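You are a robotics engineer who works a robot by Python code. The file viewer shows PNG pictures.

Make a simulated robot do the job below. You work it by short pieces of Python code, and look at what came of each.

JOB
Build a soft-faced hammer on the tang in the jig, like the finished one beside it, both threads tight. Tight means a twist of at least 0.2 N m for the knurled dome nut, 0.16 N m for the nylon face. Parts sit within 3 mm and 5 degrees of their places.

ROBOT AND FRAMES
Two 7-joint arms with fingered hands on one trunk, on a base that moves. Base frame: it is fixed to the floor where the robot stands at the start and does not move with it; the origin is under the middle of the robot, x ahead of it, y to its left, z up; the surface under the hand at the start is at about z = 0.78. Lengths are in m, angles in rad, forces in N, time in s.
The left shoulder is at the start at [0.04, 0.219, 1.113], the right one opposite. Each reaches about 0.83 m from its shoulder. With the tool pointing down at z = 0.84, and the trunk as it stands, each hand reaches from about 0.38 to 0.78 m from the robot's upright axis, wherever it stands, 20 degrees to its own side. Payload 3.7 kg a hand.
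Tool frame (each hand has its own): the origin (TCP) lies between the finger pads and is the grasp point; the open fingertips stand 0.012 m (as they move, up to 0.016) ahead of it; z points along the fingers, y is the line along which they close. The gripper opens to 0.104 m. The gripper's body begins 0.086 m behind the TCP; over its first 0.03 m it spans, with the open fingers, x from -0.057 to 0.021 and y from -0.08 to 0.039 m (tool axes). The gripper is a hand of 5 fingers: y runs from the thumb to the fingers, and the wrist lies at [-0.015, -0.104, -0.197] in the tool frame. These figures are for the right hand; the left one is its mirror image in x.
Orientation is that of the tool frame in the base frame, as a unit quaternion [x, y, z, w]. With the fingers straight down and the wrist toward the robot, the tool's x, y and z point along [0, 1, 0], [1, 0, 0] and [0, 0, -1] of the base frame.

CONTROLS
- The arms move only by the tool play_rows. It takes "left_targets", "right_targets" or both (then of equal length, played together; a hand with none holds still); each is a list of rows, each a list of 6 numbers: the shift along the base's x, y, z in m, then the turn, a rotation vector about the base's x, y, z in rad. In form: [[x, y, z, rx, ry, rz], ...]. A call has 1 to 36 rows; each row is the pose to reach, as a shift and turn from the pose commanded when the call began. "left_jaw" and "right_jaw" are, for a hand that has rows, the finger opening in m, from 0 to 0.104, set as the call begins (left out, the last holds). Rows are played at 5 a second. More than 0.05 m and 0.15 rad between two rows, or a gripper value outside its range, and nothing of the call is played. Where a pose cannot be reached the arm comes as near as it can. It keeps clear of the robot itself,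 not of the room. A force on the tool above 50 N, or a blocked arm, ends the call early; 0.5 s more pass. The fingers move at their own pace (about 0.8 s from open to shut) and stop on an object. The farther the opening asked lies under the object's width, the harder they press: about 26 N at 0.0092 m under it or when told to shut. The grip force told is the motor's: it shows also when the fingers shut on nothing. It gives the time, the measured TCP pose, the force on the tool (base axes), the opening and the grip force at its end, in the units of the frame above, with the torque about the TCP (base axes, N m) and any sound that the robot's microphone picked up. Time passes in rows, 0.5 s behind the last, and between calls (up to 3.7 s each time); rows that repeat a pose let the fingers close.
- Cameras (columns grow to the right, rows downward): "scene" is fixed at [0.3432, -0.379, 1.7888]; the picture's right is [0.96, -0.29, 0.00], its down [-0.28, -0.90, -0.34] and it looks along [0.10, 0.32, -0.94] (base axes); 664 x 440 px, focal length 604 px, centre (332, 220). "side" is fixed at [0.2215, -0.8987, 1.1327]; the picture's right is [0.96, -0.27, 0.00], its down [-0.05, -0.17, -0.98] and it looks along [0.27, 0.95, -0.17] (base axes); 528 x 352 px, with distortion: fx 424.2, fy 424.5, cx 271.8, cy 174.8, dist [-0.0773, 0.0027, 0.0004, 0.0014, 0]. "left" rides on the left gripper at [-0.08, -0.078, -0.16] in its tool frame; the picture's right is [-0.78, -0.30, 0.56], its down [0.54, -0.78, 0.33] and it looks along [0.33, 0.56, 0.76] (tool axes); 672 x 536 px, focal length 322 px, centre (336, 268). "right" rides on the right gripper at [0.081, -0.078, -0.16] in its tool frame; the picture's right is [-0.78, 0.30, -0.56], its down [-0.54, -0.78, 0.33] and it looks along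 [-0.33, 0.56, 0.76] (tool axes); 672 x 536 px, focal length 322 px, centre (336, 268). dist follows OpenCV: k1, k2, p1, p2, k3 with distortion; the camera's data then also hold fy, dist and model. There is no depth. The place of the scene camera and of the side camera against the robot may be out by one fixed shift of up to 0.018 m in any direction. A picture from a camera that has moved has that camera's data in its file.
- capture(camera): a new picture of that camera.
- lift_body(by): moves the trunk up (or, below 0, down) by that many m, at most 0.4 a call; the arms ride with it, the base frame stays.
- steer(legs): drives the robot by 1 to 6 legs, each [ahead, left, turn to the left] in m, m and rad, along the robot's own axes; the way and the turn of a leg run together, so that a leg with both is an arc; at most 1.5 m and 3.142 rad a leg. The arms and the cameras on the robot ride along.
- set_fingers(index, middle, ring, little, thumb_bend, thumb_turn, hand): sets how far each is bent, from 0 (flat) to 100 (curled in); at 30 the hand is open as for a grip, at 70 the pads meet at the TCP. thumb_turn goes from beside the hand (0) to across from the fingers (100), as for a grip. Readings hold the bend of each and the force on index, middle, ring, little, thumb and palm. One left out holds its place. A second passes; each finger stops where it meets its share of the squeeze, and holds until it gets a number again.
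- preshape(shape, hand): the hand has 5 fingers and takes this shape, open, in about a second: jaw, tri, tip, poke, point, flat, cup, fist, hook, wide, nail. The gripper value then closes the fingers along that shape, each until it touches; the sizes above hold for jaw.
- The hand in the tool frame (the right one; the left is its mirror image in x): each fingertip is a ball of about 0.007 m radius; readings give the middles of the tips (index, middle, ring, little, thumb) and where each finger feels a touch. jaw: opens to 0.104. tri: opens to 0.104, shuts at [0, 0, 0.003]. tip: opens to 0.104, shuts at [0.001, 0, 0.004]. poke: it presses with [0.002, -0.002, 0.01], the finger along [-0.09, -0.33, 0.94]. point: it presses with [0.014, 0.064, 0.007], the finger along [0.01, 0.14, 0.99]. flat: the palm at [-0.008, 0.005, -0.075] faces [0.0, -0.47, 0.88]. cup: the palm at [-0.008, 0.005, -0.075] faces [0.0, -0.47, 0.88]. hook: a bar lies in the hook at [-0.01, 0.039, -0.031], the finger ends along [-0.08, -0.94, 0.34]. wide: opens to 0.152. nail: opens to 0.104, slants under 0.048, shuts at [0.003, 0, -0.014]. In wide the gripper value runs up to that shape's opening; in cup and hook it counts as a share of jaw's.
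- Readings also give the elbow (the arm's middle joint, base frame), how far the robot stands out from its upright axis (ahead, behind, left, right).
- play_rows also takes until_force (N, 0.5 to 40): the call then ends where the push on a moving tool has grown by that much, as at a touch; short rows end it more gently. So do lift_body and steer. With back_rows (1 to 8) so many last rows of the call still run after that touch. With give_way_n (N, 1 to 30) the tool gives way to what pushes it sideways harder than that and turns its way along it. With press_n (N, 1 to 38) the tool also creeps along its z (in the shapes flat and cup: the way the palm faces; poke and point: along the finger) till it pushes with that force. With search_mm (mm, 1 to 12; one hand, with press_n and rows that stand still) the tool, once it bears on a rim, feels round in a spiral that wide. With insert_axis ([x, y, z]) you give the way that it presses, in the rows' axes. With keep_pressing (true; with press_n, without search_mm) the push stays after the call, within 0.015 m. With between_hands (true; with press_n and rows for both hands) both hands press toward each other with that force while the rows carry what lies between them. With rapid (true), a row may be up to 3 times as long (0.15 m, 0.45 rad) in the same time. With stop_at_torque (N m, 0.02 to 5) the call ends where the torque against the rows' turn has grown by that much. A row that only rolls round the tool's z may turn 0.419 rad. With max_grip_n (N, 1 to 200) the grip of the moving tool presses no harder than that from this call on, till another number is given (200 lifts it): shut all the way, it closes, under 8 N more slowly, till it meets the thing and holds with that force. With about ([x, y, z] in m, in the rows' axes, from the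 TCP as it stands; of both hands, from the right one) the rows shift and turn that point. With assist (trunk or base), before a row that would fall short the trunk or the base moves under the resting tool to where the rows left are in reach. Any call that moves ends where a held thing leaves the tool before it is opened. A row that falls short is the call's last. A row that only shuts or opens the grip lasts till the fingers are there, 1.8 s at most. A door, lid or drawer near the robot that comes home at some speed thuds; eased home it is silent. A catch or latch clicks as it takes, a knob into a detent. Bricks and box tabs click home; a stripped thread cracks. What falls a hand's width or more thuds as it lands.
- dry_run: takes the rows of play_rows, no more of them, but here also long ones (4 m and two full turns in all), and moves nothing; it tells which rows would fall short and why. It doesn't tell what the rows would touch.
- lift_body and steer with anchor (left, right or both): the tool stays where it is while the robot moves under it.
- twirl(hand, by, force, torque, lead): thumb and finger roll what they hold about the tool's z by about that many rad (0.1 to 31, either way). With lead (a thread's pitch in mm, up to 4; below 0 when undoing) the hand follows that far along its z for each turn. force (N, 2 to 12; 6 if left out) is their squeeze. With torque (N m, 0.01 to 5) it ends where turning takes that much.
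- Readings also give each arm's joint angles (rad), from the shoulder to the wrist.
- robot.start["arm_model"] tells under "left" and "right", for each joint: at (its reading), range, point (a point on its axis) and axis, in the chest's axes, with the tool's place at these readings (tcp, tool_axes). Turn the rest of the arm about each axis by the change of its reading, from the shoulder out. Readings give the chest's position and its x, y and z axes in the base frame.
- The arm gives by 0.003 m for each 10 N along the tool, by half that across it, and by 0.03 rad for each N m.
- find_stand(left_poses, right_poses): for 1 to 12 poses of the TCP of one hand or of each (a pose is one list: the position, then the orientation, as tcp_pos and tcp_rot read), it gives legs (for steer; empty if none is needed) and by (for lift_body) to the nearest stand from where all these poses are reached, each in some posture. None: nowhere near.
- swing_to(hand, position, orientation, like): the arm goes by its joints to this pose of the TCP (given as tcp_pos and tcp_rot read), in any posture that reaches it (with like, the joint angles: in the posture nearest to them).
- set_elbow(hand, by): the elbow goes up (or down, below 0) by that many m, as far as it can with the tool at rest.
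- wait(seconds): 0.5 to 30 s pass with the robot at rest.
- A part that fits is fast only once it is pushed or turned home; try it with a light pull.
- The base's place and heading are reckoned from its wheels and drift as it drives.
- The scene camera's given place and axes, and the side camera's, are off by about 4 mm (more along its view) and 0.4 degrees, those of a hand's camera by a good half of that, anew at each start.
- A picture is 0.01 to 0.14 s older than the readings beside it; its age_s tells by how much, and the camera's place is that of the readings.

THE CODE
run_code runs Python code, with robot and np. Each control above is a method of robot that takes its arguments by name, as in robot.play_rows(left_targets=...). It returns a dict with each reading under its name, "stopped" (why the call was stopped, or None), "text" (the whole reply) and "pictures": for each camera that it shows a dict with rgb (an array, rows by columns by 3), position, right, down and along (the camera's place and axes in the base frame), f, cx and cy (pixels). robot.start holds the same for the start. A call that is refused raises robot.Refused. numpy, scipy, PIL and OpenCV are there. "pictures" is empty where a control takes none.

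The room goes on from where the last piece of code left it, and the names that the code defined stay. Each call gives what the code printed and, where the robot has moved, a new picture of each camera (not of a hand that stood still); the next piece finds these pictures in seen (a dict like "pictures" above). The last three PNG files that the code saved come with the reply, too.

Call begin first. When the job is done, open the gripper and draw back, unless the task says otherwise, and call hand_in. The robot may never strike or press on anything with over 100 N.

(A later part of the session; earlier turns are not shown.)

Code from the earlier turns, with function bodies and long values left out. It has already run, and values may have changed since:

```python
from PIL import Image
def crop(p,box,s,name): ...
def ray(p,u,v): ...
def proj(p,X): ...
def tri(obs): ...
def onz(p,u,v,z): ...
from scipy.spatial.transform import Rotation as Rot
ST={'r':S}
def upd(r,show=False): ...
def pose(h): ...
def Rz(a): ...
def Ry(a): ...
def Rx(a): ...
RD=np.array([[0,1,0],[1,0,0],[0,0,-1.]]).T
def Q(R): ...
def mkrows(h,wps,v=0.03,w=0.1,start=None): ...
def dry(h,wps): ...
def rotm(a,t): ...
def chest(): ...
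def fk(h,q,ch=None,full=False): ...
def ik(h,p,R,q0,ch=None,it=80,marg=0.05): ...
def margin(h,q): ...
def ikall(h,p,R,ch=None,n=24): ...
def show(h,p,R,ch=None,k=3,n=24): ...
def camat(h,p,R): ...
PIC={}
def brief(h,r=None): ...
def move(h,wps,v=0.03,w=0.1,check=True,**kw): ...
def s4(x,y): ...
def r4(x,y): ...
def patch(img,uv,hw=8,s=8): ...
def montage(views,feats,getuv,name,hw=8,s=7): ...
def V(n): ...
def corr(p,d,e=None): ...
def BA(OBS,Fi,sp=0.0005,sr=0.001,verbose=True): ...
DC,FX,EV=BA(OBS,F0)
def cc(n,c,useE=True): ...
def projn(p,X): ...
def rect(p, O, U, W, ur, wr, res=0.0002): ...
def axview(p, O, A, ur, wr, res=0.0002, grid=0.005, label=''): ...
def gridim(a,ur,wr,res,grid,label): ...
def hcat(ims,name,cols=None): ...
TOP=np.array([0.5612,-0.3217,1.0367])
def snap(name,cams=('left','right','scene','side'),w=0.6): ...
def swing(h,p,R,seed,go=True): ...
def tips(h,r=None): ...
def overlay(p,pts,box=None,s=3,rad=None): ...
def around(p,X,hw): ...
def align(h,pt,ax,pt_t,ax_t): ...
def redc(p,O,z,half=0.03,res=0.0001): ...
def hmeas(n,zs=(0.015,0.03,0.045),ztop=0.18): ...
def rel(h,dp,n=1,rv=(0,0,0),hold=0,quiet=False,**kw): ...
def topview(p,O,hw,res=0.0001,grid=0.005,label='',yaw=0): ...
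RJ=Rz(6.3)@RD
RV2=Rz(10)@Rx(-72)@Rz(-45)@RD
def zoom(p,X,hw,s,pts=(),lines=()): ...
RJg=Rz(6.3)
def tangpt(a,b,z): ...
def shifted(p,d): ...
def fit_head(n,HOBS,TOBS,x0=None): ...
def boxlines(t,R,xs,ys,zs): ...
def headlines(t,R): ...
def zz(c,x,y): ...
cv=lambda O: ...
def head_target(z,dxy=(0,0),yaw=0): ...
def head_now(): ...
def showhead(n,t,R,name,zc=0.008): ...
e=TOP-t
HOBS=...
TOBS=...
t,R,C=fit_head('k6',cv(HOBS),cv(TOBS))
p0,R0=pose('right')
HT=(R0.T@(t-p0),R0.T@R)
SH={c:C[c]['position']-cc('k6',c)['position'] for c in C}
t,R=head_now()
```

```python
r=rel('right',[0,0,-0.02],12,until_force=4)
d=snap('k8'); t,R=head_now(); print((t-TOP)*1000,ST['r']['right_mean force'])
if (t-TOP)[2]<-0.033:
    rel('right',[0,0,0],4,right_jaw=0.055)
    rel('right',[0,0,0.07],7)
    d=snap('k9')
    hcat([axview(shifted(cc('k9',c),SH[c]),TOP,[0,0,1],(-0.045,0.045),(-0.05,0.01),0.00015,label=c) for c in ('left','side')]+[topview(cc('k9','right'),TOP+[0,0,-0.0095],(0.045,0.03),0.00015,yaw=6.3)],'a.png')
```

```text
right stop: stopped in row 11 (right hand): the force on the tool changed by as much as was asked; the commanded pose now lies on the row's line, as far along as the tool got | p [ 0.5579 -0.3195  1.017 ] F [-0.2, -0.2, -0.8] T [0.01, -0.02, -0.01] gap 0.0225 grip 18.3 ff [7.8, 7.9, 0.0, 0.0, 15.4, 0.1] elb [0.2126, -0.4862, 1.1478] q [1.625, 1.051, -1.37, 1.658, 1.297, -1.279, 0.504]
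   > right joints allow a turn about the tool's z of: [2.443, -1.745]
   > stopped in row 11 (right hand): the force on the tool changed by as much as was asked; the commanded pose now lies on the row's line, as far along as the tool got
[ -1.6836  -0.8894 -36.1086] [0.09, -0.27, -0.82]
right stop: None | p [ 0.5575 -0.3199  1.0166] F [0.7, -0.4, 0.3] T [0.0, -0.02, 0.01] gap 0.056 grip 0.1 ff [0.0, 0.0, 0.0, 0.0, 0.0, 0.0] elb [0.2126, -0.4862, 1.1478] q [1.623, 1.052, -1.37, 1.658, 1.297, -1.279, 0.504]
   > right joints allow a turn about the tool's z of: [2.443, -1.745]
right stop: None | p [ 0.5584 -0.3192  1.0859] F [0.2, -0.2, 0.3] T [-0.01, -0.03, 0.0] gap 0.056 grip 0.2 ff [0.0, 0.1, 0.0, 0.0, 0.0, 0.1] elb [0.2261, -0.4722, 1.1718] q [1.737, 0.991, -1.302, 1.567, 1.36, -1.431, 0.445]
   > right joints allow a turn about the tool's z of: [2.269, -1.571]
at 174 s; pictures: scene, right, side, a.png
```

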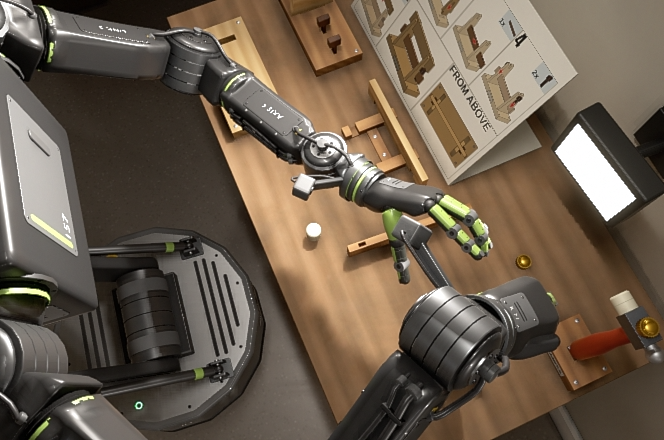

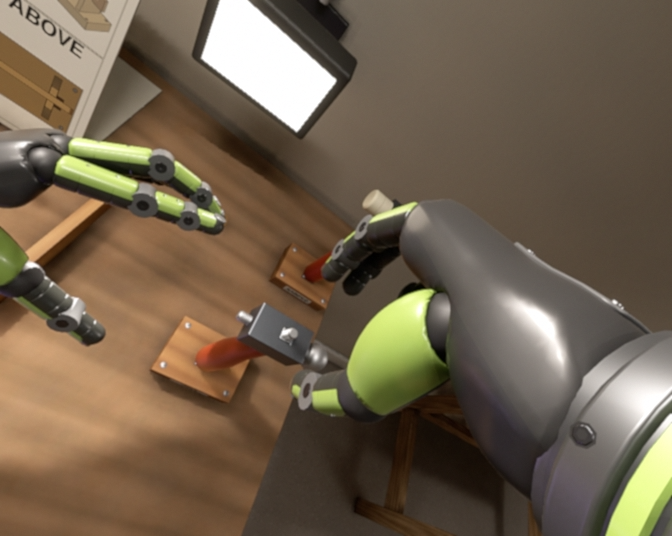

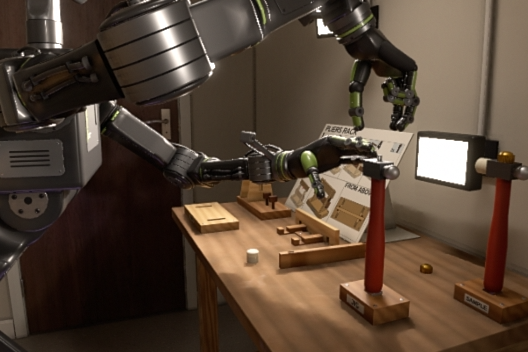

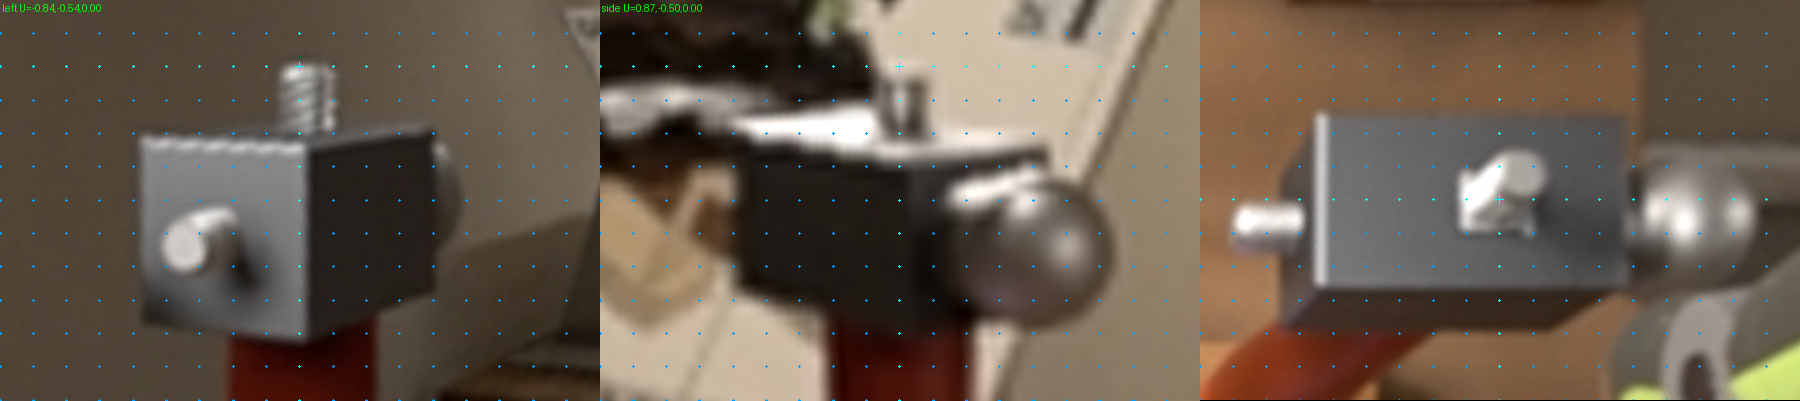

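```python
print('nut',tri([(cc('r2','right'),304.5,113),(cc('r4','right'),218.5,214),(cc('l2','left'),249,410),(cc('l3','left'),302,198.5),(cc('h5','left'),257.5,464.5),(cc('s0','scene'),523.5,261.5),(cc('s0','side'),426,268.5),(cc('k9','side'),426,268.5)]))
print('board corners',tri([(cc('s0','scene'),577,74),(cc('r3','right'),589,112),(cc('s0','side'),414,134),(cc('r6','right'),263,255)]),tri([(cc('s0','scene'),449,184),(cc('r3','right'),391,175),(cc('r4','right'),88,163)]))
print('lamp',tri([(cc('s0','scene'),610,226),(cc('r4','right'),292,137),(cc('r1','right'),338,99)]))
print('leg?',onz(cc('s0','right'),190,382,0.0),onz(cc('k1','right'),35,305,0.0),onz(cc('k1','right'),308,445,0.0),'base front',onz(cc('s0','scene'),264,335,0.1),onz(cc('s0','scene'),264,335,0.2))
NP=np.array([0.741,-0.215,0.7875])
def segd(a,b,x):
    t=np.clip((x-a)@(b-a)/((b-a)@(b-a)),0,1); return np.linalg.norm(a+t*(b-a)-x)
HAM=[tangpt(0,37,-23),tangpt(-13,26,-10),tangpt(13,26,-10),TOP,tangpt(0,11,-60),tangpt(0,13,-120)]
for dx,dy,dz in [(0,0,0),(0,0,-0.1),(0.05,0,0),(0.05,0.05,0),(0.08,0,0)]:
    ch=(np.array([dx,dy,1.12+dz]),np.eye(3))
    for yaw in (0,-20,-40,-60):
        o=ikall('right',NP,Rz(yaw)@RD,ch,n=14)
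        cl=[]
        for m,q,e in o:
            _,_,pts,_=fk('right',q,ch,True); cl.append(min(min(segd(pts[3],pts[5],x),segd(pts[5],NP,x)) for x in HAM))
        print((dx,dy,dz),yaw,len(o),'m %.2f q4 %.2f clear %.3f..%.3f'%(o[0][0],o[0][1][3],min(cl),max(cl)) if o else '')
```

```text
nut (array([ 0.7415, -0.2173,  0.7853]), [0.7, 0.9, 0.5, 2.3, 2.2, 0.5, 0.3, 0.3])
board corners (array([ 0.8189, -0.0297,  1.0438]), [1.0, 2.3, 2.4, 2.0]) (array([ 0.6725, -0.0458,  0.7824]), [0.4, 0.1, 0.3])
lamp (array([ 0.8118, -0.2339,  0.9572]), [0.2, 0.9, 1.0])
leg? [ 0.444  -0.4507  0.    ] [0.3562 0.3908 0.    ] [ 0.4481 -0.4163  0.    ] base front [ 0.2471 -0.0863  0.1   ] [ 0.2531 -0.1039  0.2   ]
(0, 0, 0) 0 0 
(0, 0, 0) -20 0 
(0, 0, 0) -40 0 
(0, 0, 0) -60 0 
(0, 0, -0.1) 0 12 m 0.50 q4 0.54 clear 0.044..0.076
(0, 0, -0.1) -20 8 m 0.48 q4 0.51 clear 0.074..0.104
(0, 0, -0.1) -40 0 
(0, 0, -0.1) -60 0 
(0.05, 0, 0) 0 7 m 0.86 q4 0.92 clear 0.021..0.080
(0.05, 0, 0) -20 8 m 0.67 q4 0.91 clear 0.048..0.110
(0.05, 0, 0) -40 7 m 0.66 q4 0.76 clear 0.074..0.133
(0.05, 0, 0) -60 6 m 0.29 q4 0.33 clear 0.119..0.146
(0.05, 0.05, 0) 0 9 m 0.86 q4 0.89 clear 0.030..0.089
(0.05, 0.05, 0) -20 9 m 0.75 q4 0.91 clear 0.056..0.116
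(0.05, 0.05, 0) -40 10 m 0.75 q4 0.79 clear 0.087..0.148
(0.05, 0.05, 0) -60 8 m 0.42 q4 0.45 clear 0.124..0.164
(0.08, 0, 0) 0 9 m 0.85 q4 1.14 clear 0.009..0.084
(0.08, 0, 0) -20 7 m 0.84 q4 1.13 clear 0.041..0.107
(0.08, 0, 0) -40 6 m 0.77 q4 1.02 clear 0.054..0.119
(0.08, 0, 0) -60 11 m 0.61 q4 0.78 clear 0.079..0.156
at 174 s; pictures: none, as the robot has not moved
```

```python
print('lamp',tri([(cc('s0','scene'),553,148),(cc('r4','right'),196,68),(cc('r1','right'),257,36),(cc('s0','side'),414,180)]))
print('lamp top r',tri([(cc('s0','scene'),634,197),(cc('r4','right'),328,88),(cc('r1','right'),371,53)]))
move('right',[([0.55,-0.32,1.13],RJ),([0.42,-0.25,1.13],Rz(-20)@RD)])
move('left',[([0.50,-0.12,1.03],RV2),([0.43,0.0,1.04],Rx(-30)@Rz(-65)@RD),([0.40,0.10,1.04],Rz(-60)@RD)])
```

```text
lamp (array([ 0.7902, -0.0909,  0.9452]), [1.6, 1.6, 1.3, 3.8])
lamp top r (array([ 0.8069, -0.2299,  1.0492]), [6.3, 5.0, 4.9])
right stop: None | p [ 0.4192 -0.2512  1.1311] F [0.6, 0.4, -0.2] T [0.01, 0.03, 0.01] gap 0.056 grip 0.1 ff [0.1, 0.0, 0.0, 0.0, 0.0, 0.1] elb [0.2115, -0.4743, 1.2163] q [1.993, 0.997, -1.326, 2.108, 1.41, -1.883, 1.358]
   > right joints allow a turn about the tool's z of: [2.094, -3.316]
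    err mm [-0.8 -1.2  1.1] deg [-0.3097 -0.3568 -0.3633]
left stop: None | p [0.3996 0.1006 1.0398] F [0.8, 0.2, 0.1] T [-0.01, -0.02, 0.01] gap 0.1038 grip 0.0 ff [0.1, 0.0, 0.0, 0.0, 0.0, 0.0] elb [0.1779, 0.3918, 1.3641] q [2.669, 0.607, -2.571, 2.11, -0.627, 0.454, 2.777]
   > left joints allow a turn about the tool's z of: [6.283, 0.0]
    err mm [-0.4  0.6 -0.2] deg [ 0.0593 -0.2214 -0.0929]
at 180 s; pictures: scene, right, left, side
```

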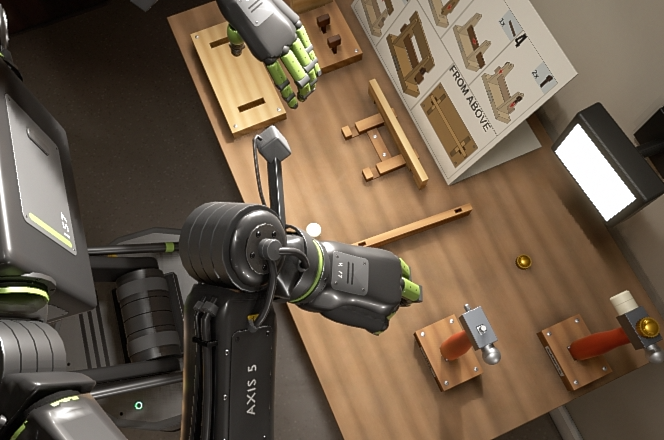

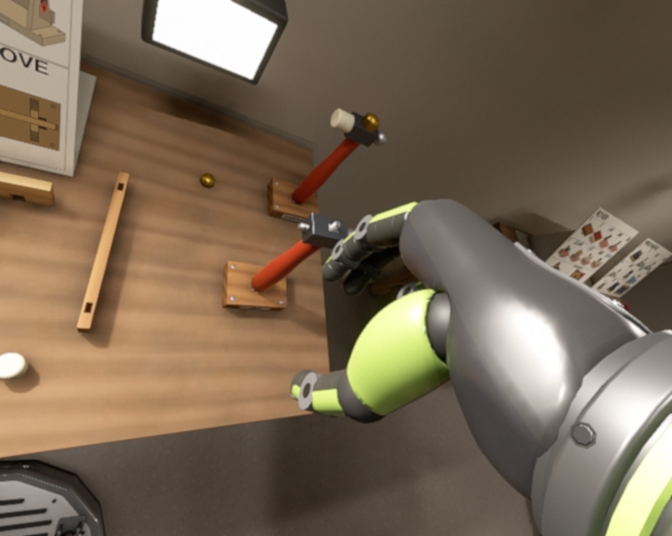

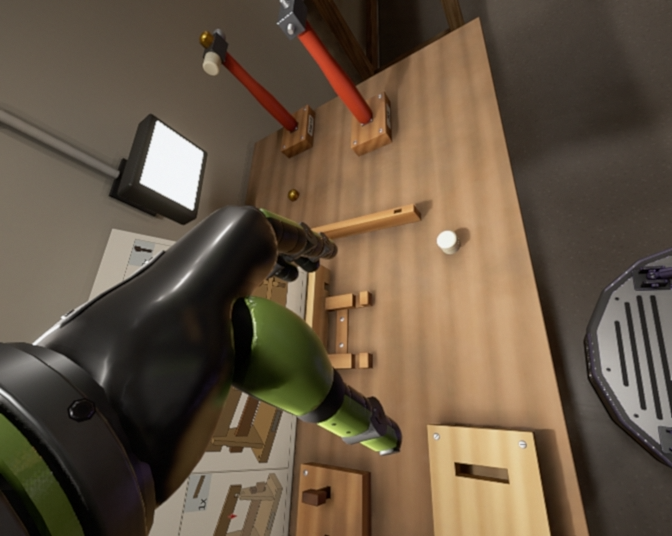

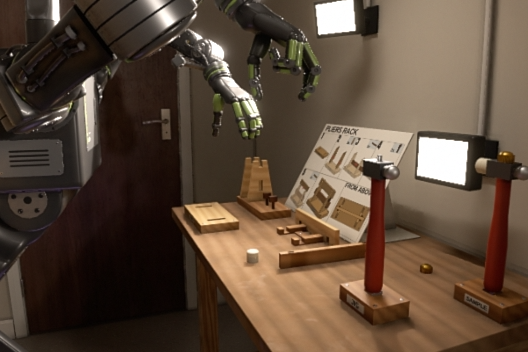

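```python
r=upd(robot.steer(legs=[[0.06,0.05,0.0]])); print(r['stopped'],r['robot x, y, heading'],r['chest position']); brief('right'); brief('left')
d=snap('n0')
fs=['s1','s2','s4','m1','m2','corner','face']
FX['nut']=np.array([0.7415,-0.2173,0.7853])
montage([('n0','right'),('n0','left')],fs+['nut'],lambda v,f:proj(cc(*v),FX[f]),'a.png',hw=12,s=7)
```

```text
None [0.0594, 0.0518, -0.003] [0.0626, 0.0538, 1.1338]
right stop: None | p [ 0.4805 -0.1978  1.1315] F [-0.2, 0.0, 0.7] T [-0.03, 0.0, 0.0] gap 0.056 grip 0.0 ff [0.0, 0.0, 0.1, 0.1, 0.0, 0.0] elb [0.2662, -0.4235, 1.2129] q [1.984, 0.998, -1.328, 2.105, 1.407, -1.876, 1.349]
left stop: None | p [0.4604 0.1524 1.0404] F [0.4, -0.2, 0.0] T [-0.02, -0.02, 0.01] gap 0.1038 grip 0.1 ff [0.0, 0.1, 0.0, 0.0, 0.1, 0.0] elb [0.2386, 0.4436, 1.3637] q [2.662, 0.607, -2.566, 2.105, -0.621, 0.459, 2.773]
at 182 s; pictures: scene, right, left, side, a.png
```

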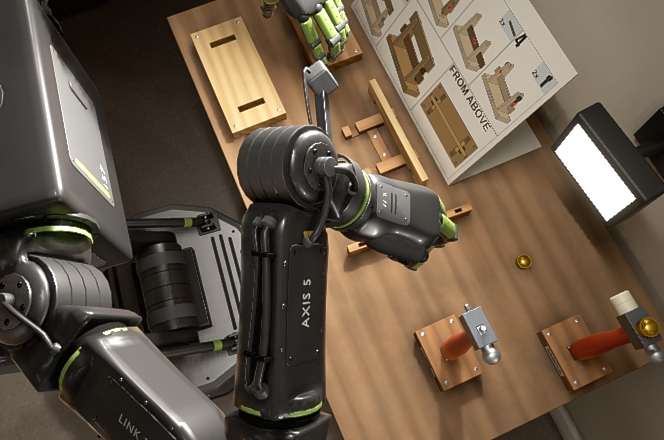

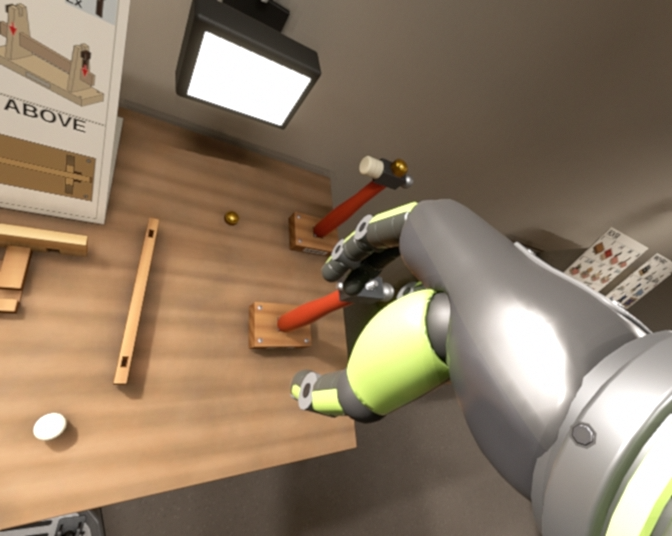

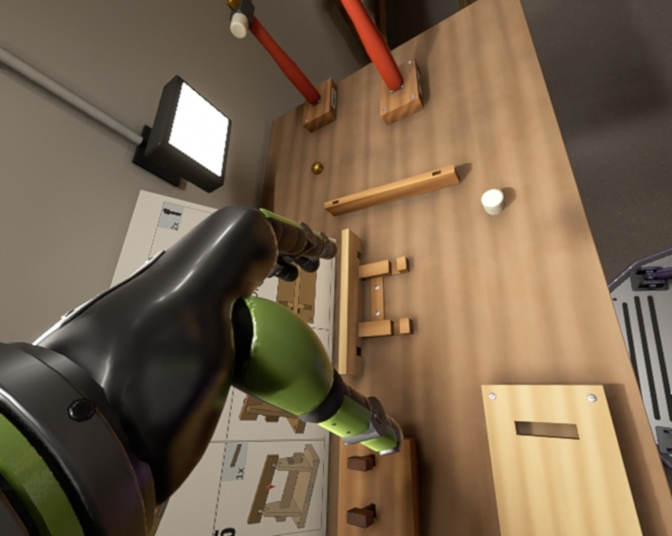

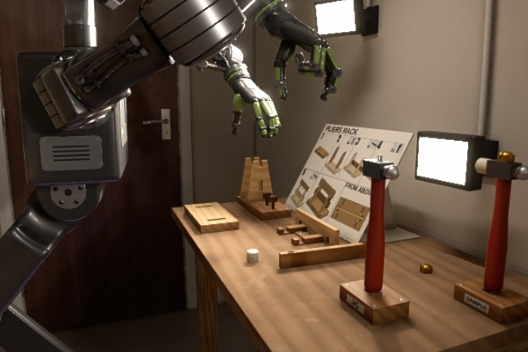

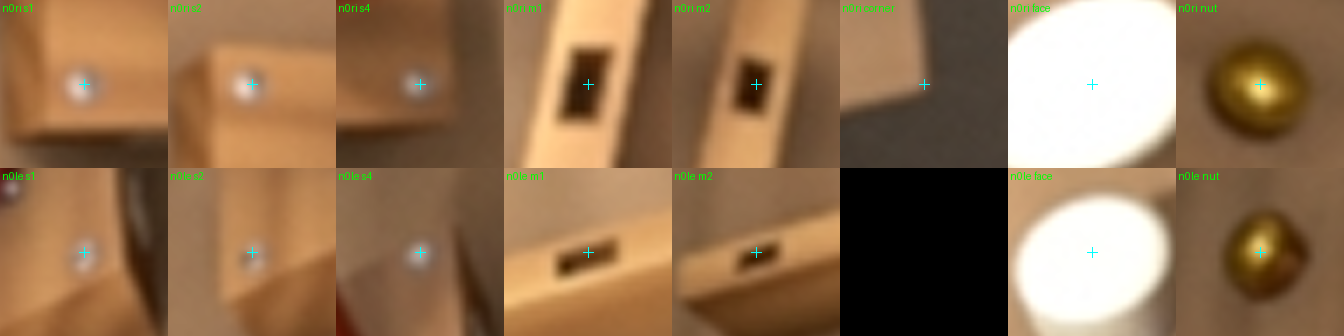

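```python
def clear(h,q=None):
    q=ST['r'][h+'_joint angles'] if q is None else q
    p,R,pts,_=fk(h,q,full=True)
    return round(min(segd(pts[3],pts[5],x) for x in HAM),3),round(min(segd(pts[5],p,x) for x in HAM),3)
upd(robot.preshape(shape='tip',hand='right'))
RN=Rz(-40)@RD; NC=np.array([0.7412,-0.2173,0.0])
wp=[([0.55,-0.15,1.08],RN),([0.63,-0.16,0.98],RN),([0.69,-0.18,0.89],RN),(NC+[0,0,0.83],RN),(NC+[0,0,0.789],RN)]
print(dry('right',wp))
q=np.array(ST['r']['right_joint angles'])
for p,R in wp:
    q,e=ik('right',np.array(p),R,q); print(q.round(2),clear('right',q),fk('right',q,full=True)[2][3])
move('right',wp[:1],jaw=0.044); print(clear('right'))
move('right',wp[1:2]); print(clear('right'))
```

```text
every row is in reach
right fingertips at the last pose, as now bent (base frame): [[0.787, -0.255, 0.786], [0.733, -0.222, 0.834], [0.72, -0.232, 0.844], [0.712, -0.239, 0.85], [0.696, -0.18, 0.786]]
[ 1.88  0.7  -1.48  1.86  1.23 -1.93  1.72] (np.float64(0.267), np.float64(0.15)) [ 0.341  -0.3548  1.2137]
[ 1.69  0.63 -1.6   1.62  1.02 -1.67  1.64] (np.float64(0.188), np.float64(0.146)) [ 0.3634 -0.3381  1.1653]
[ 1.53  0.54 -1.66  1.32  0.92 -1.42  1.57] (np.float64(0.124), np.float64(0.159)) [ 0.379  -0.3139  1.1218]
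[ 1.43  0.43 -1.67  0.92  0.91 -1.18  1.4 ] (np.float64(0.084), np.float64(0.155)) [ 0.3907 -0.2809  1.089 ]
[ 1.36  0.39 -1.69  0.84  0.89 -1.1   1.41] (np.float64(0.079), np.float64(0.158)) [ 0.391  -0.2692  1.0679]
right stop: None | p [ 0.551  -0.1509  1.0768] F [-0.9, 0.1, -0.1] T [0.02, 0.03, 0.02] gap 0.0435 grip 0.0 ff [0.1, 0.1, 0.0, 0.1, 0.0, 0.0] elb [0.3284, -0.3581, 1.2449] q [2.026, 0.695, -1.676, 1.869, 1.321, -1.812, 1.759]
   > right joints allow a turn about the tool's z of: [1.745, -3.316]
    err mm [ 1.  -0.9 -3.2] deg [-0.1038 -0.0484  0.1584]
(np.float64(0.286), np.float64(0.149))
right stop: None | p [ 0.6291 -0.1603  0.9811] F [-0.1, 0.0, 0.7] T [0.03, 0.01, -0.02] gap 0.0435 grip 0.0 ff [0.0, 0.0, 0.1, 0.0, 0.0, 0.0] elb [0.3616, -0.3392, 1.1992] q [1.817, 0.621, -1.775, 1.632, 1.126, -1.585, 1.702]
   > right joints allow a turn about the tool's z of: [1.571, -2.793]
    err mm [-0.9 -0.3  1.1] deg [-0.1453  0.3116 -0.2016]
(np.float64(0.204), np.float64(0.145))
at 186 s; pictures: scene, right, side
```

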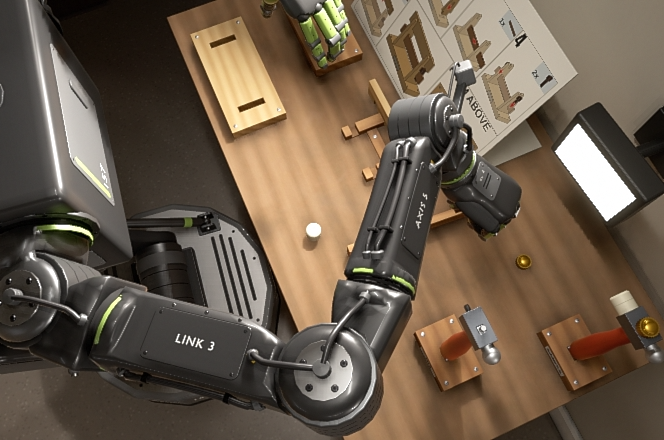

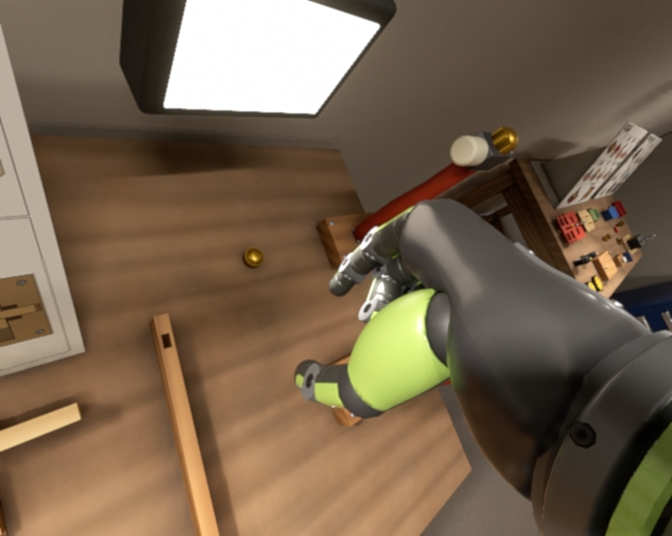

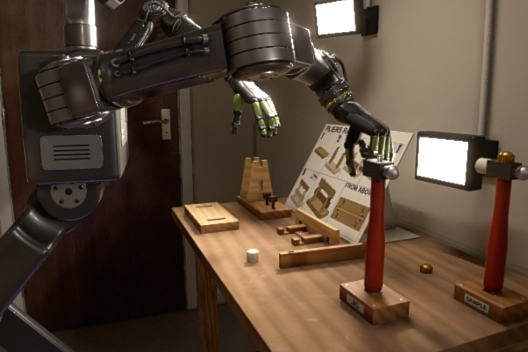

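```python
d=snap('n1')
for nm,a,b,c in [('BL',(417,176),(187,92),(164,108)),('BR',(465,185),(283,125),(316,114)),('TR',(468,141),(310,78),(379,27)),('TL',(419,137),(204,32),None)]:
    o=[(cc('s0','side'),*a),(cc('n0','right'),*b)]+([(cc('n1','right'),*c)] if c else [])
    print(nm,tri(o))
for p,R in wp: print(camat('right',p,R)['position'])
```

```text
BL (array([ 0.7868, -0.1012,  0.955 ]), [0.8, 2.2, 1.6])
BR (array([ 0.8111, -0.2275,  0.9568]), [0.6, 1.1, 1.7])
TR (array([ 0.8112, -0.2246,  1.0431]), [2.1, 1.5, 2.4])
TL (array([ 0.7861, -0.1   ,  1.0416]), [0.4, 0.4])
[ 0.5426 -0.0385  1.2383]
[ 0.6226 -0.0485  1.1383]
[ 0.6826 -0.0685  1.0483]
[ 0.7338 -0.1058  0.9883]
[ 0.7338 -0.1058  0.9473]
at 187 s; pictures: scene, side
```

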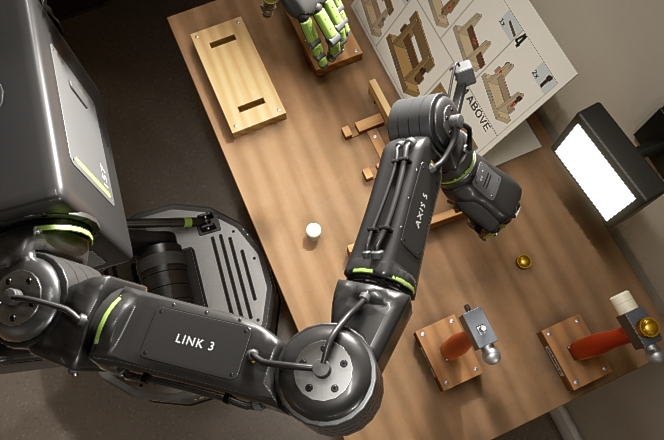

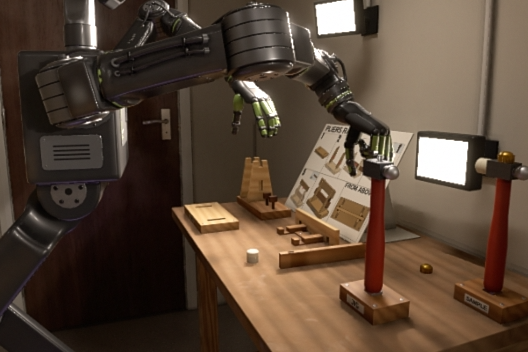

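```python
move('right',wp[2:3],v=0.02); print(clear('right'))
move('right',wp[3:4],v=0.005,until_force=5); print(clear('right'))
d=snap('n2')
NB=np.array([0.7412,-0.2173,0.7775])
hcat([axview(cc(n,c),NB,[0,0,1],(-0.02,0.02),(-0.015,0.035),0.0001,label=n+c) for n,c in (('n2','side'),('h12','right'),('h11','right'))]+[topview(cc(n,c),NB+[0,0,0.012],(0.02,0.025),label=n+c) for n,c in (('n2','right'),('n1','right'),('s0','scene'))],'a.png',3)
print(tips('right'))
```

```text
right stop: None | p [ 0.6898 -0.1794  0.8909] F [0.2, 1.3, -0.7] T [-0.01, 0.02, -0.02] gap 0.0435 grip 0.0 ff [0.0, 0.1, 0.0, 0.1, 0.1, 0.0] elb [0.3787, -0.3104, 1.1495] q [1.641, 0.531, -1.836, 1.34, 1.019, -1.353, 1.637]
   > right joints allow a turn about the tool's z of: [1.047, -2.094]
    err mm [-0.2  0.6  0.9] deg [ 0.2008 -0.1594 -0.3056]
(np.float64(0.135), np.float64(0.16))
right stop: None | p [ 0.7417 -0.218   0.8318] F [0.7, -0.1, 0.5] T [-0.03, 0.0, -0.02] gap 0.0435 grip 0.2 ff [0.0, 0.0, 0.0, 0.0, 0.0, 0.1] elb [0.3936, -0.2839, 1.1077] q [1.501, 0.428, -1.843, 0.946, 1.025, -1.122, 1.452]
   > right joints allow a turn about the tool's z of: [0.524, -1.396]
    err mm [ 0.5 -0.7  1.8] deg [ 0.1523 -0.0554  0.3107]
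(np.float64(0.091), np.float64(0.156))
[[ 0.7631 -0.2359  0.8272]
 [ 0.7312 -0.2228  0.8786]
 [ 0.7196 -0.2322  0.8866]
 [ 0.7112 -0.2409  0.894 ]
 [ 0.7181 -0.1983  0.8278]]
at 194 s; pictures: scene, right, side, a.png
```

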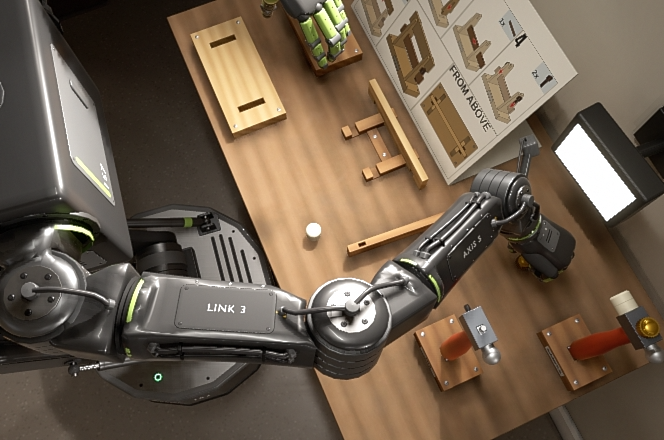

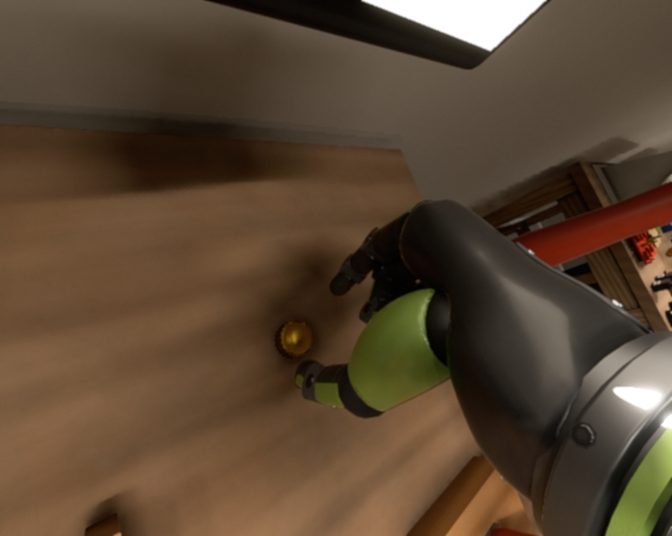

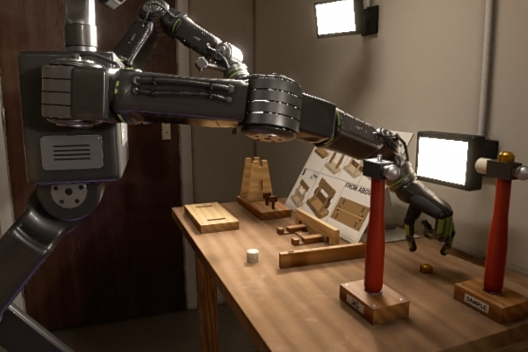

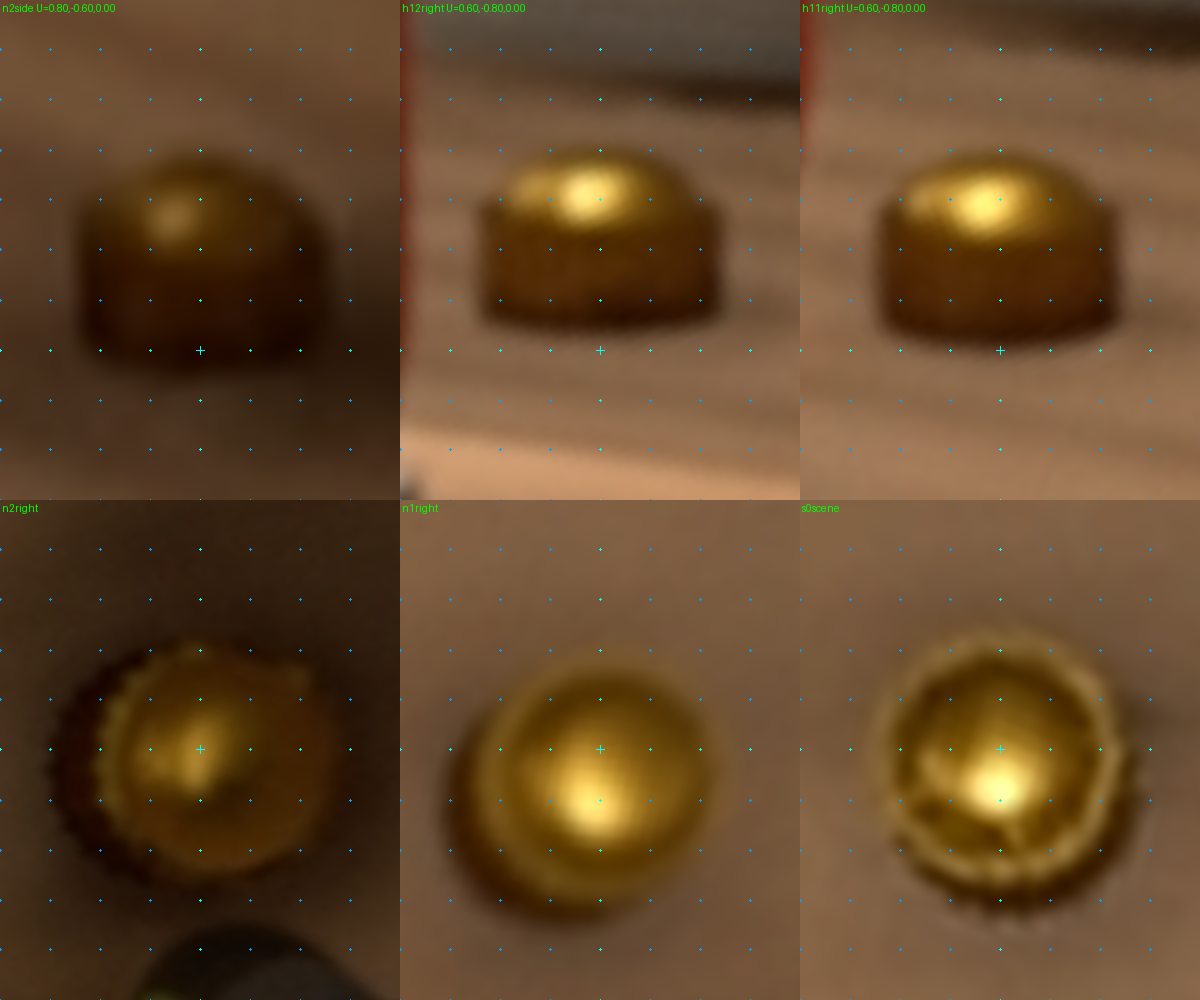

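```python
rel('right',[-0.0015,0.0,-0.030],8,until_force=4)
r=rel('right',[0,0,-0.018],18,until_force=2.5)
zt=r['right_tcp_pos'][2]
rel('right',[0,0,0.0012],1,hold=2); print(ST['r']['right_mean force'])
d=snap('n3'); print(clear('right'))
p,R=pose('right')
T=tips('right')[[0,4]]
im1=topview(cc('n3','right'),p+[0,0,0.0003],(0.04,0.03),yaw=-40)
im2=overlay(cc('n3','side'),list(T)+[p],around(cc('n3','side'),p,30),10,[0.007,0.007,0])
hcat([im1,im2],'a.png')
```

```text
right stop: None | p [ 0.7387 -0.2172  0.8   ] F [-0.1, -0.4, -0.3] T [-0.01, -0.02, 0.0] gap 0.0435 grip 0.0 ff [0.0, 0.0, 0.0, 0.1, 0.0, 0.0] elb [0.3928, -0.2766, 1.0915] q [1.44, 0.41, -1.843, 0.911, 0.991, -1.079, 1.477]
   > right joints allow a turn about the tool's z of: [0.524, -0.873]
right stop: stopped in row 12 (right hand): the force on the tool changed by as much as was asked; the commanded pose now lies on the row's line, as far along as the tool got | p [ 0.741  -0.216   0.7928] F [-1.3, 0.3, 1.2] T [0.02, -0.01, 0.0] gap 0.0443 grip 0.1 ff [0.2, 0.0, 0.1, 0.0, 0.6, 0.0] elb [0.3961, -0.2723, 1.0869] q [1.422, 0.394, -1.838, 0.881, 0.984, -1.065, 1.471]
   > right joints allow a turn about the tool's z of: [0.524, -0.873]
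   > stopped in row 12 (right hand): the force on the tool changed by as much as was asked; the commanded pose now lies on the row's line, as far along as the tool got
right stop: None | p [ 0.739  -0.2165  0.7929] F [0.5, 1.5, 1.0] T [-0.01, 0.0, -0.04] gap 0.045 grip 0.1 ff [0.0, 0.0, 0.0, 0.1, 0.0, 0.1] elb [0.393, -0.2761, 1.0866] q [1.424, 0.4, -1.838, 0.892, 0.981, -1.07, 1.478]
   > right joints allow a turn about the tool's z of: [0.524, -0.873]
[-0.17, 0.13, 0.45]
(np.float64(0.082), np.float64(0.158))
at 201 s; pictures: scene, right, side, a.png
```

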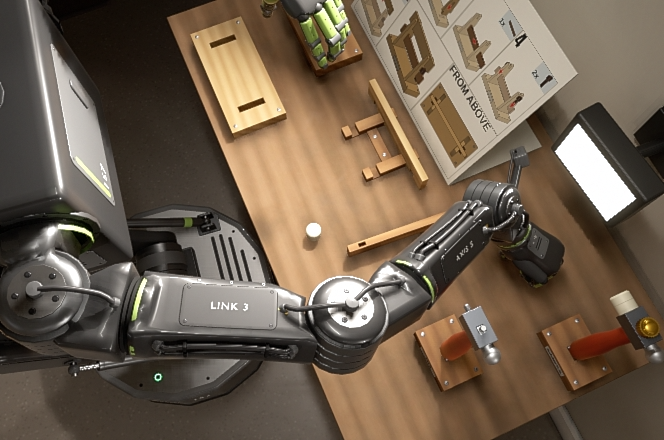

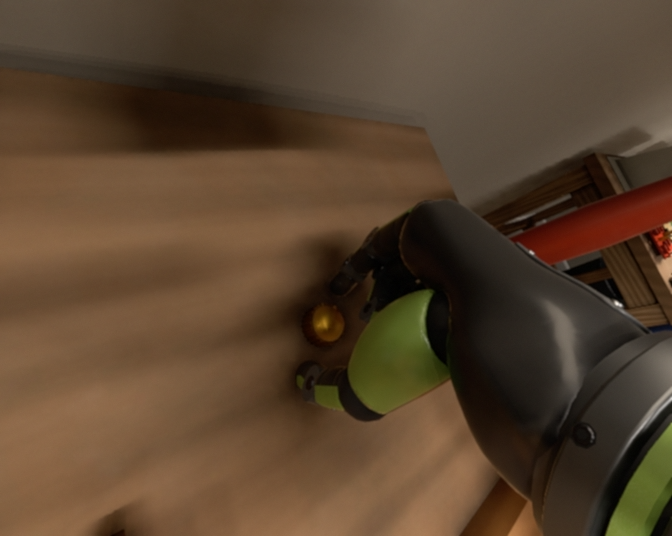

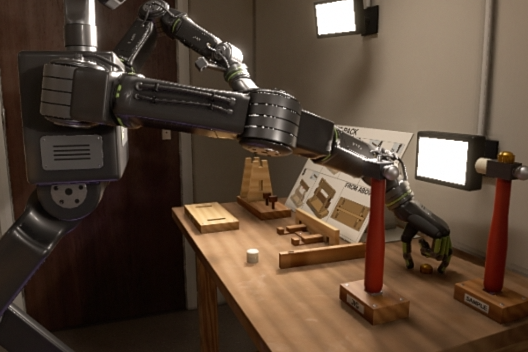

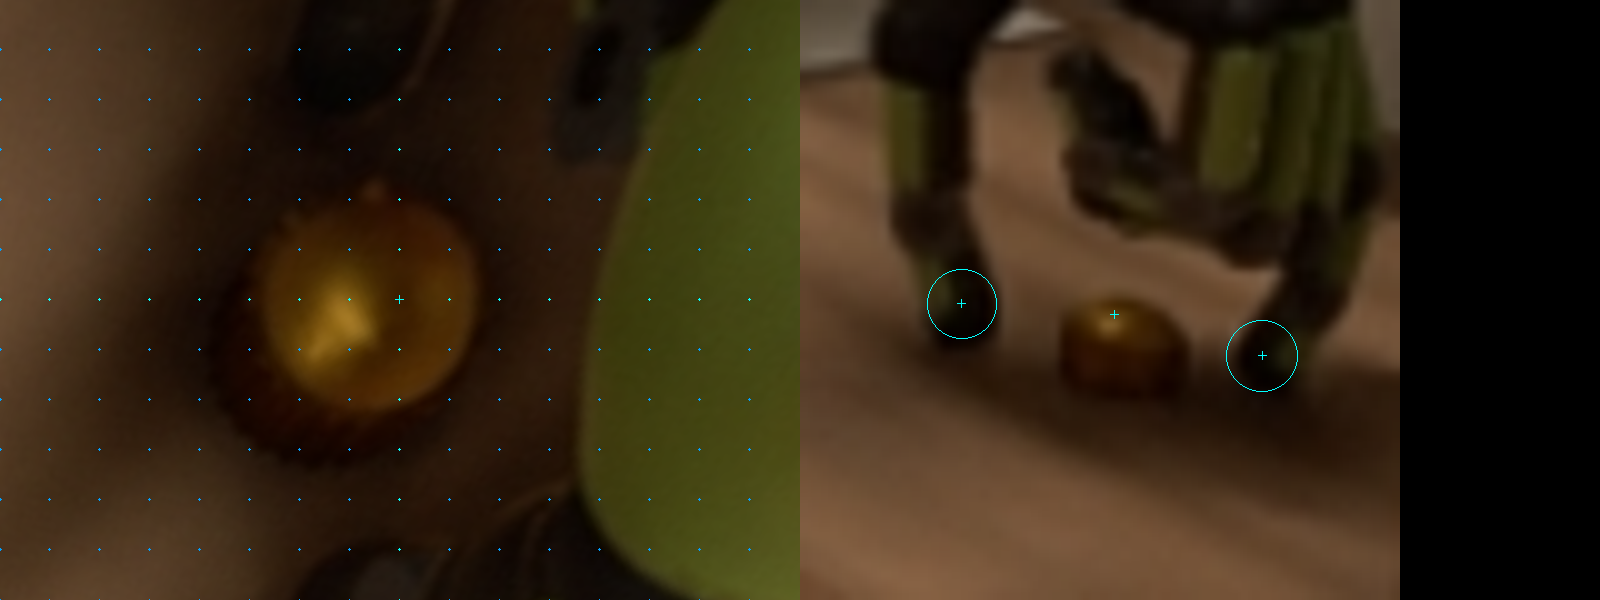

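```python
rel('right',[0.0003,0.0004,-0.0008],1,quiet=True)
r=upd(robot.play_rows(right_targets=[[0]*6]*8,right_jaw=0.0,max_grip_n=8)); brief('right'); print(r.get('right_mean force'),r.get('right_touch'),r['right_fingertips'])
d=snap('n4')
rel('right',[0,0,0.016],4,hold=2); print(ST['r'].get('right_mean force'),ST['r'].get('right_touch'))
d=snap('n5')
def bright(im,g=1.8):
    a=np.asarray(im).astype(float)/255; return Image.fromarray((255*a**(1/g)).astype('u1'))
ims=[]
for n in ('n4','n5'):
    p=np.array(PIC[n]['state']['right_tcp_pos'])
    ims+=[bright(topview(cc(n,'right'),p+[0,0,0.0003],(0.03,0.03),yaw=-40)),bright(zoom(cc(n,'side'),p,25,12))]
hcat(ims,'a.png',2)
```

```text
right stop: None | p [ 0.7408 -0.2157  0.7936] F [-0.6, -0.5, 0.2] T [0.02, -0.01, 0.01] gap 0.0204 grip 7.9 ff [7.0, 0.1, 0.0, 0.1, 7.1, 0.0] elb [0.3934, -0.2715, 1.0845] q [1.422, 0.396, -1.836, 0.881, 0.983, -1.066, 1.471]
   > right joints allow a turn about the tool's z of: [0.524, -0.873]
[-0.11, -0.04, 0.25] [[0.0016, 0.0114, 0.0043], None, None, None, [-0.0002, -0.0146, 0.0023]] [[0.0006, 0.0146, 0.005], [-0.0077, -0.0026, -0.0575], [-0.0249, -0.0056, -0.0642], [-0.0368, -0.0058, -0.0698], [0.0002, -0.0185, 0.0033]]
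right stop: None | p [ 0.7411 -0.2166  0.8079] F [0.4, 0.7, -0.9] T [0.0, 0.01, 0.0] gap 0.0204 grip 7.8 ff [7.0, 0.0, 0.0, 0.0, 7.1, 0.0] elb [0.3928, -0.274, 1.0946] q [1.447, 0.41, -1.824, 0.911, 0.988, -1.094, 1.461]
   > right joints allow a turn about the tool's z of: [0.524, -1.396]
[0.06, -0.26, -0.42] [[0.0006, 0.0112, 0.0025], None, None, None, [0.0001, -0.0125, 0.0032]]
at 206 s; pictures: scene, right, side, a.png
```

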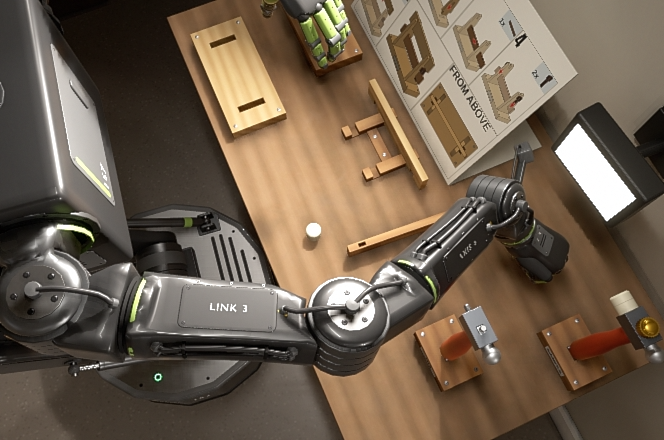

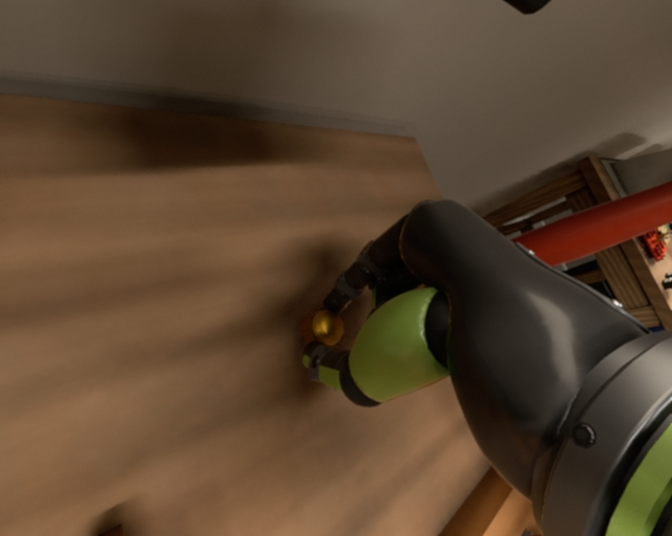

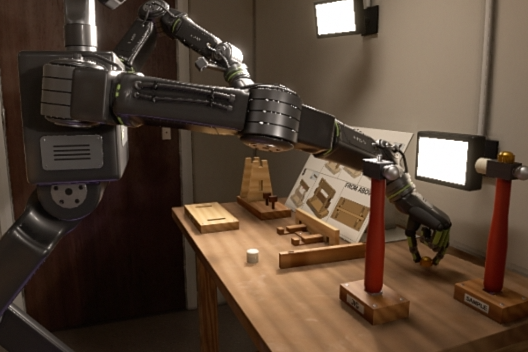

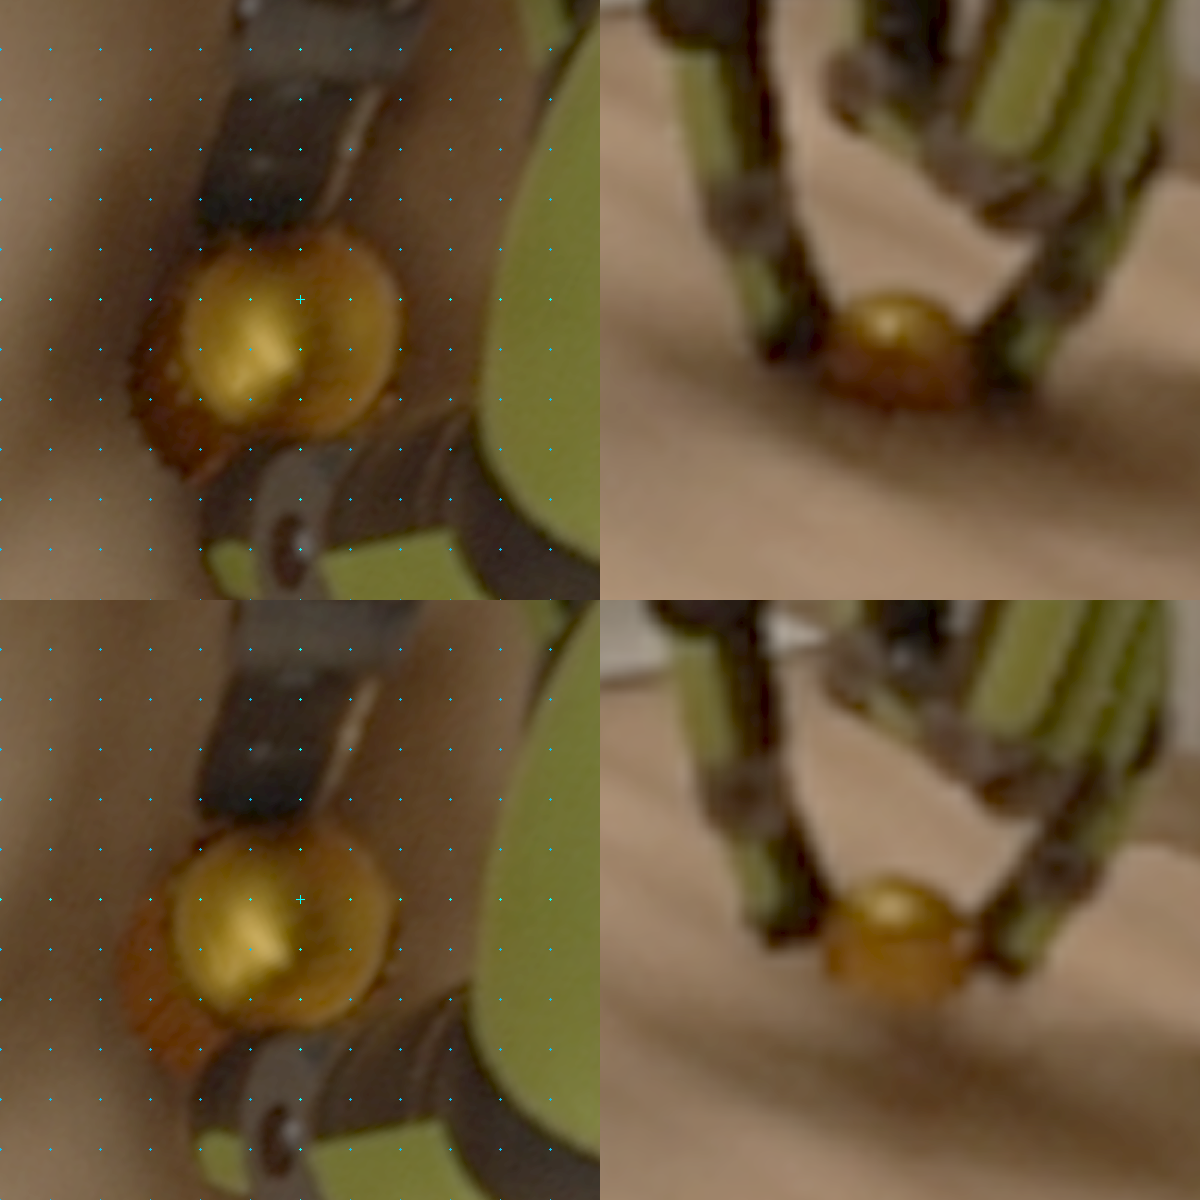

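```python
move('right',[([0.735,-0.21,0.84],RN),([0.69,-0.18,0.89],RN),([0.63,-0.16,0.98],RN),([0.56,-0.17,1.09],RN),([0.561,-0.322,1.085],RJ)],v=0.025,hold=1)
print(ST['r'].get('right_touch'))
for y in (60,80,100,120): print(y,dry('right',[([0.561,-0.322,1.06],Rz(y/2)@RD),([0.561,-0.322,1.05],Rz(y)@RD)]).split('\n')[0])
for y in (-60,-90,-120): print(y,dry('right',[([0.561,-0.322,1.06],Rz(y/2)@RD),([0.561,-0.322,1.05],Rz(y)@RD)]).split('\n')[0])
print(dry('left',[([0.48,0.0,1.05],Rx(-30)@Rz(-70)@RD),([0.52,-0.15,1.04],RV2),([0.55,-0.21,0.995],RV2)]))
```

```text
right stop: None | p [ 0.5605 -0.3208  1.0855] F [0.9, 0.1, -0.7] T [-0.01, 0.02, -0.02] gap 0.0197 grip 8.2 ff [7.3, 0.0, 0.0, 0.0, 7.2, 0.0] elb [0.2039, -0.4611, 1.1796] q [1.915, 1.258, -1.524, 1.742, 1.494, -1.316, 0.391]
   > right joints allow a turn about the tool's z of: [2.443, -1.745]
    err mm [-0.5  1.2  0.5] deg [-0.144  -0.3325  0.1855]
[[0.0004, 0.0104, 0.0035], None, None, None, [-0.0012, -0.0137, 0.0031]]
60 every row is in reach
80 every row is in reach
100 every row is in reach
120 every row is in reach
-60 every row is in reach
-90 every row is in reach
-120 every row is in reach
every row is in reach
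left fingertips at the last pose, as now bent (base frame): [[0.589, -0.219, 1.037], [0.601, -0.215, 1.026], [0.612, -0.205, 1.017], [0.617, -0.182, 1.011], [0.507, -0.206, 0.955]]
at 213 s; pictures: scene, right, side
```

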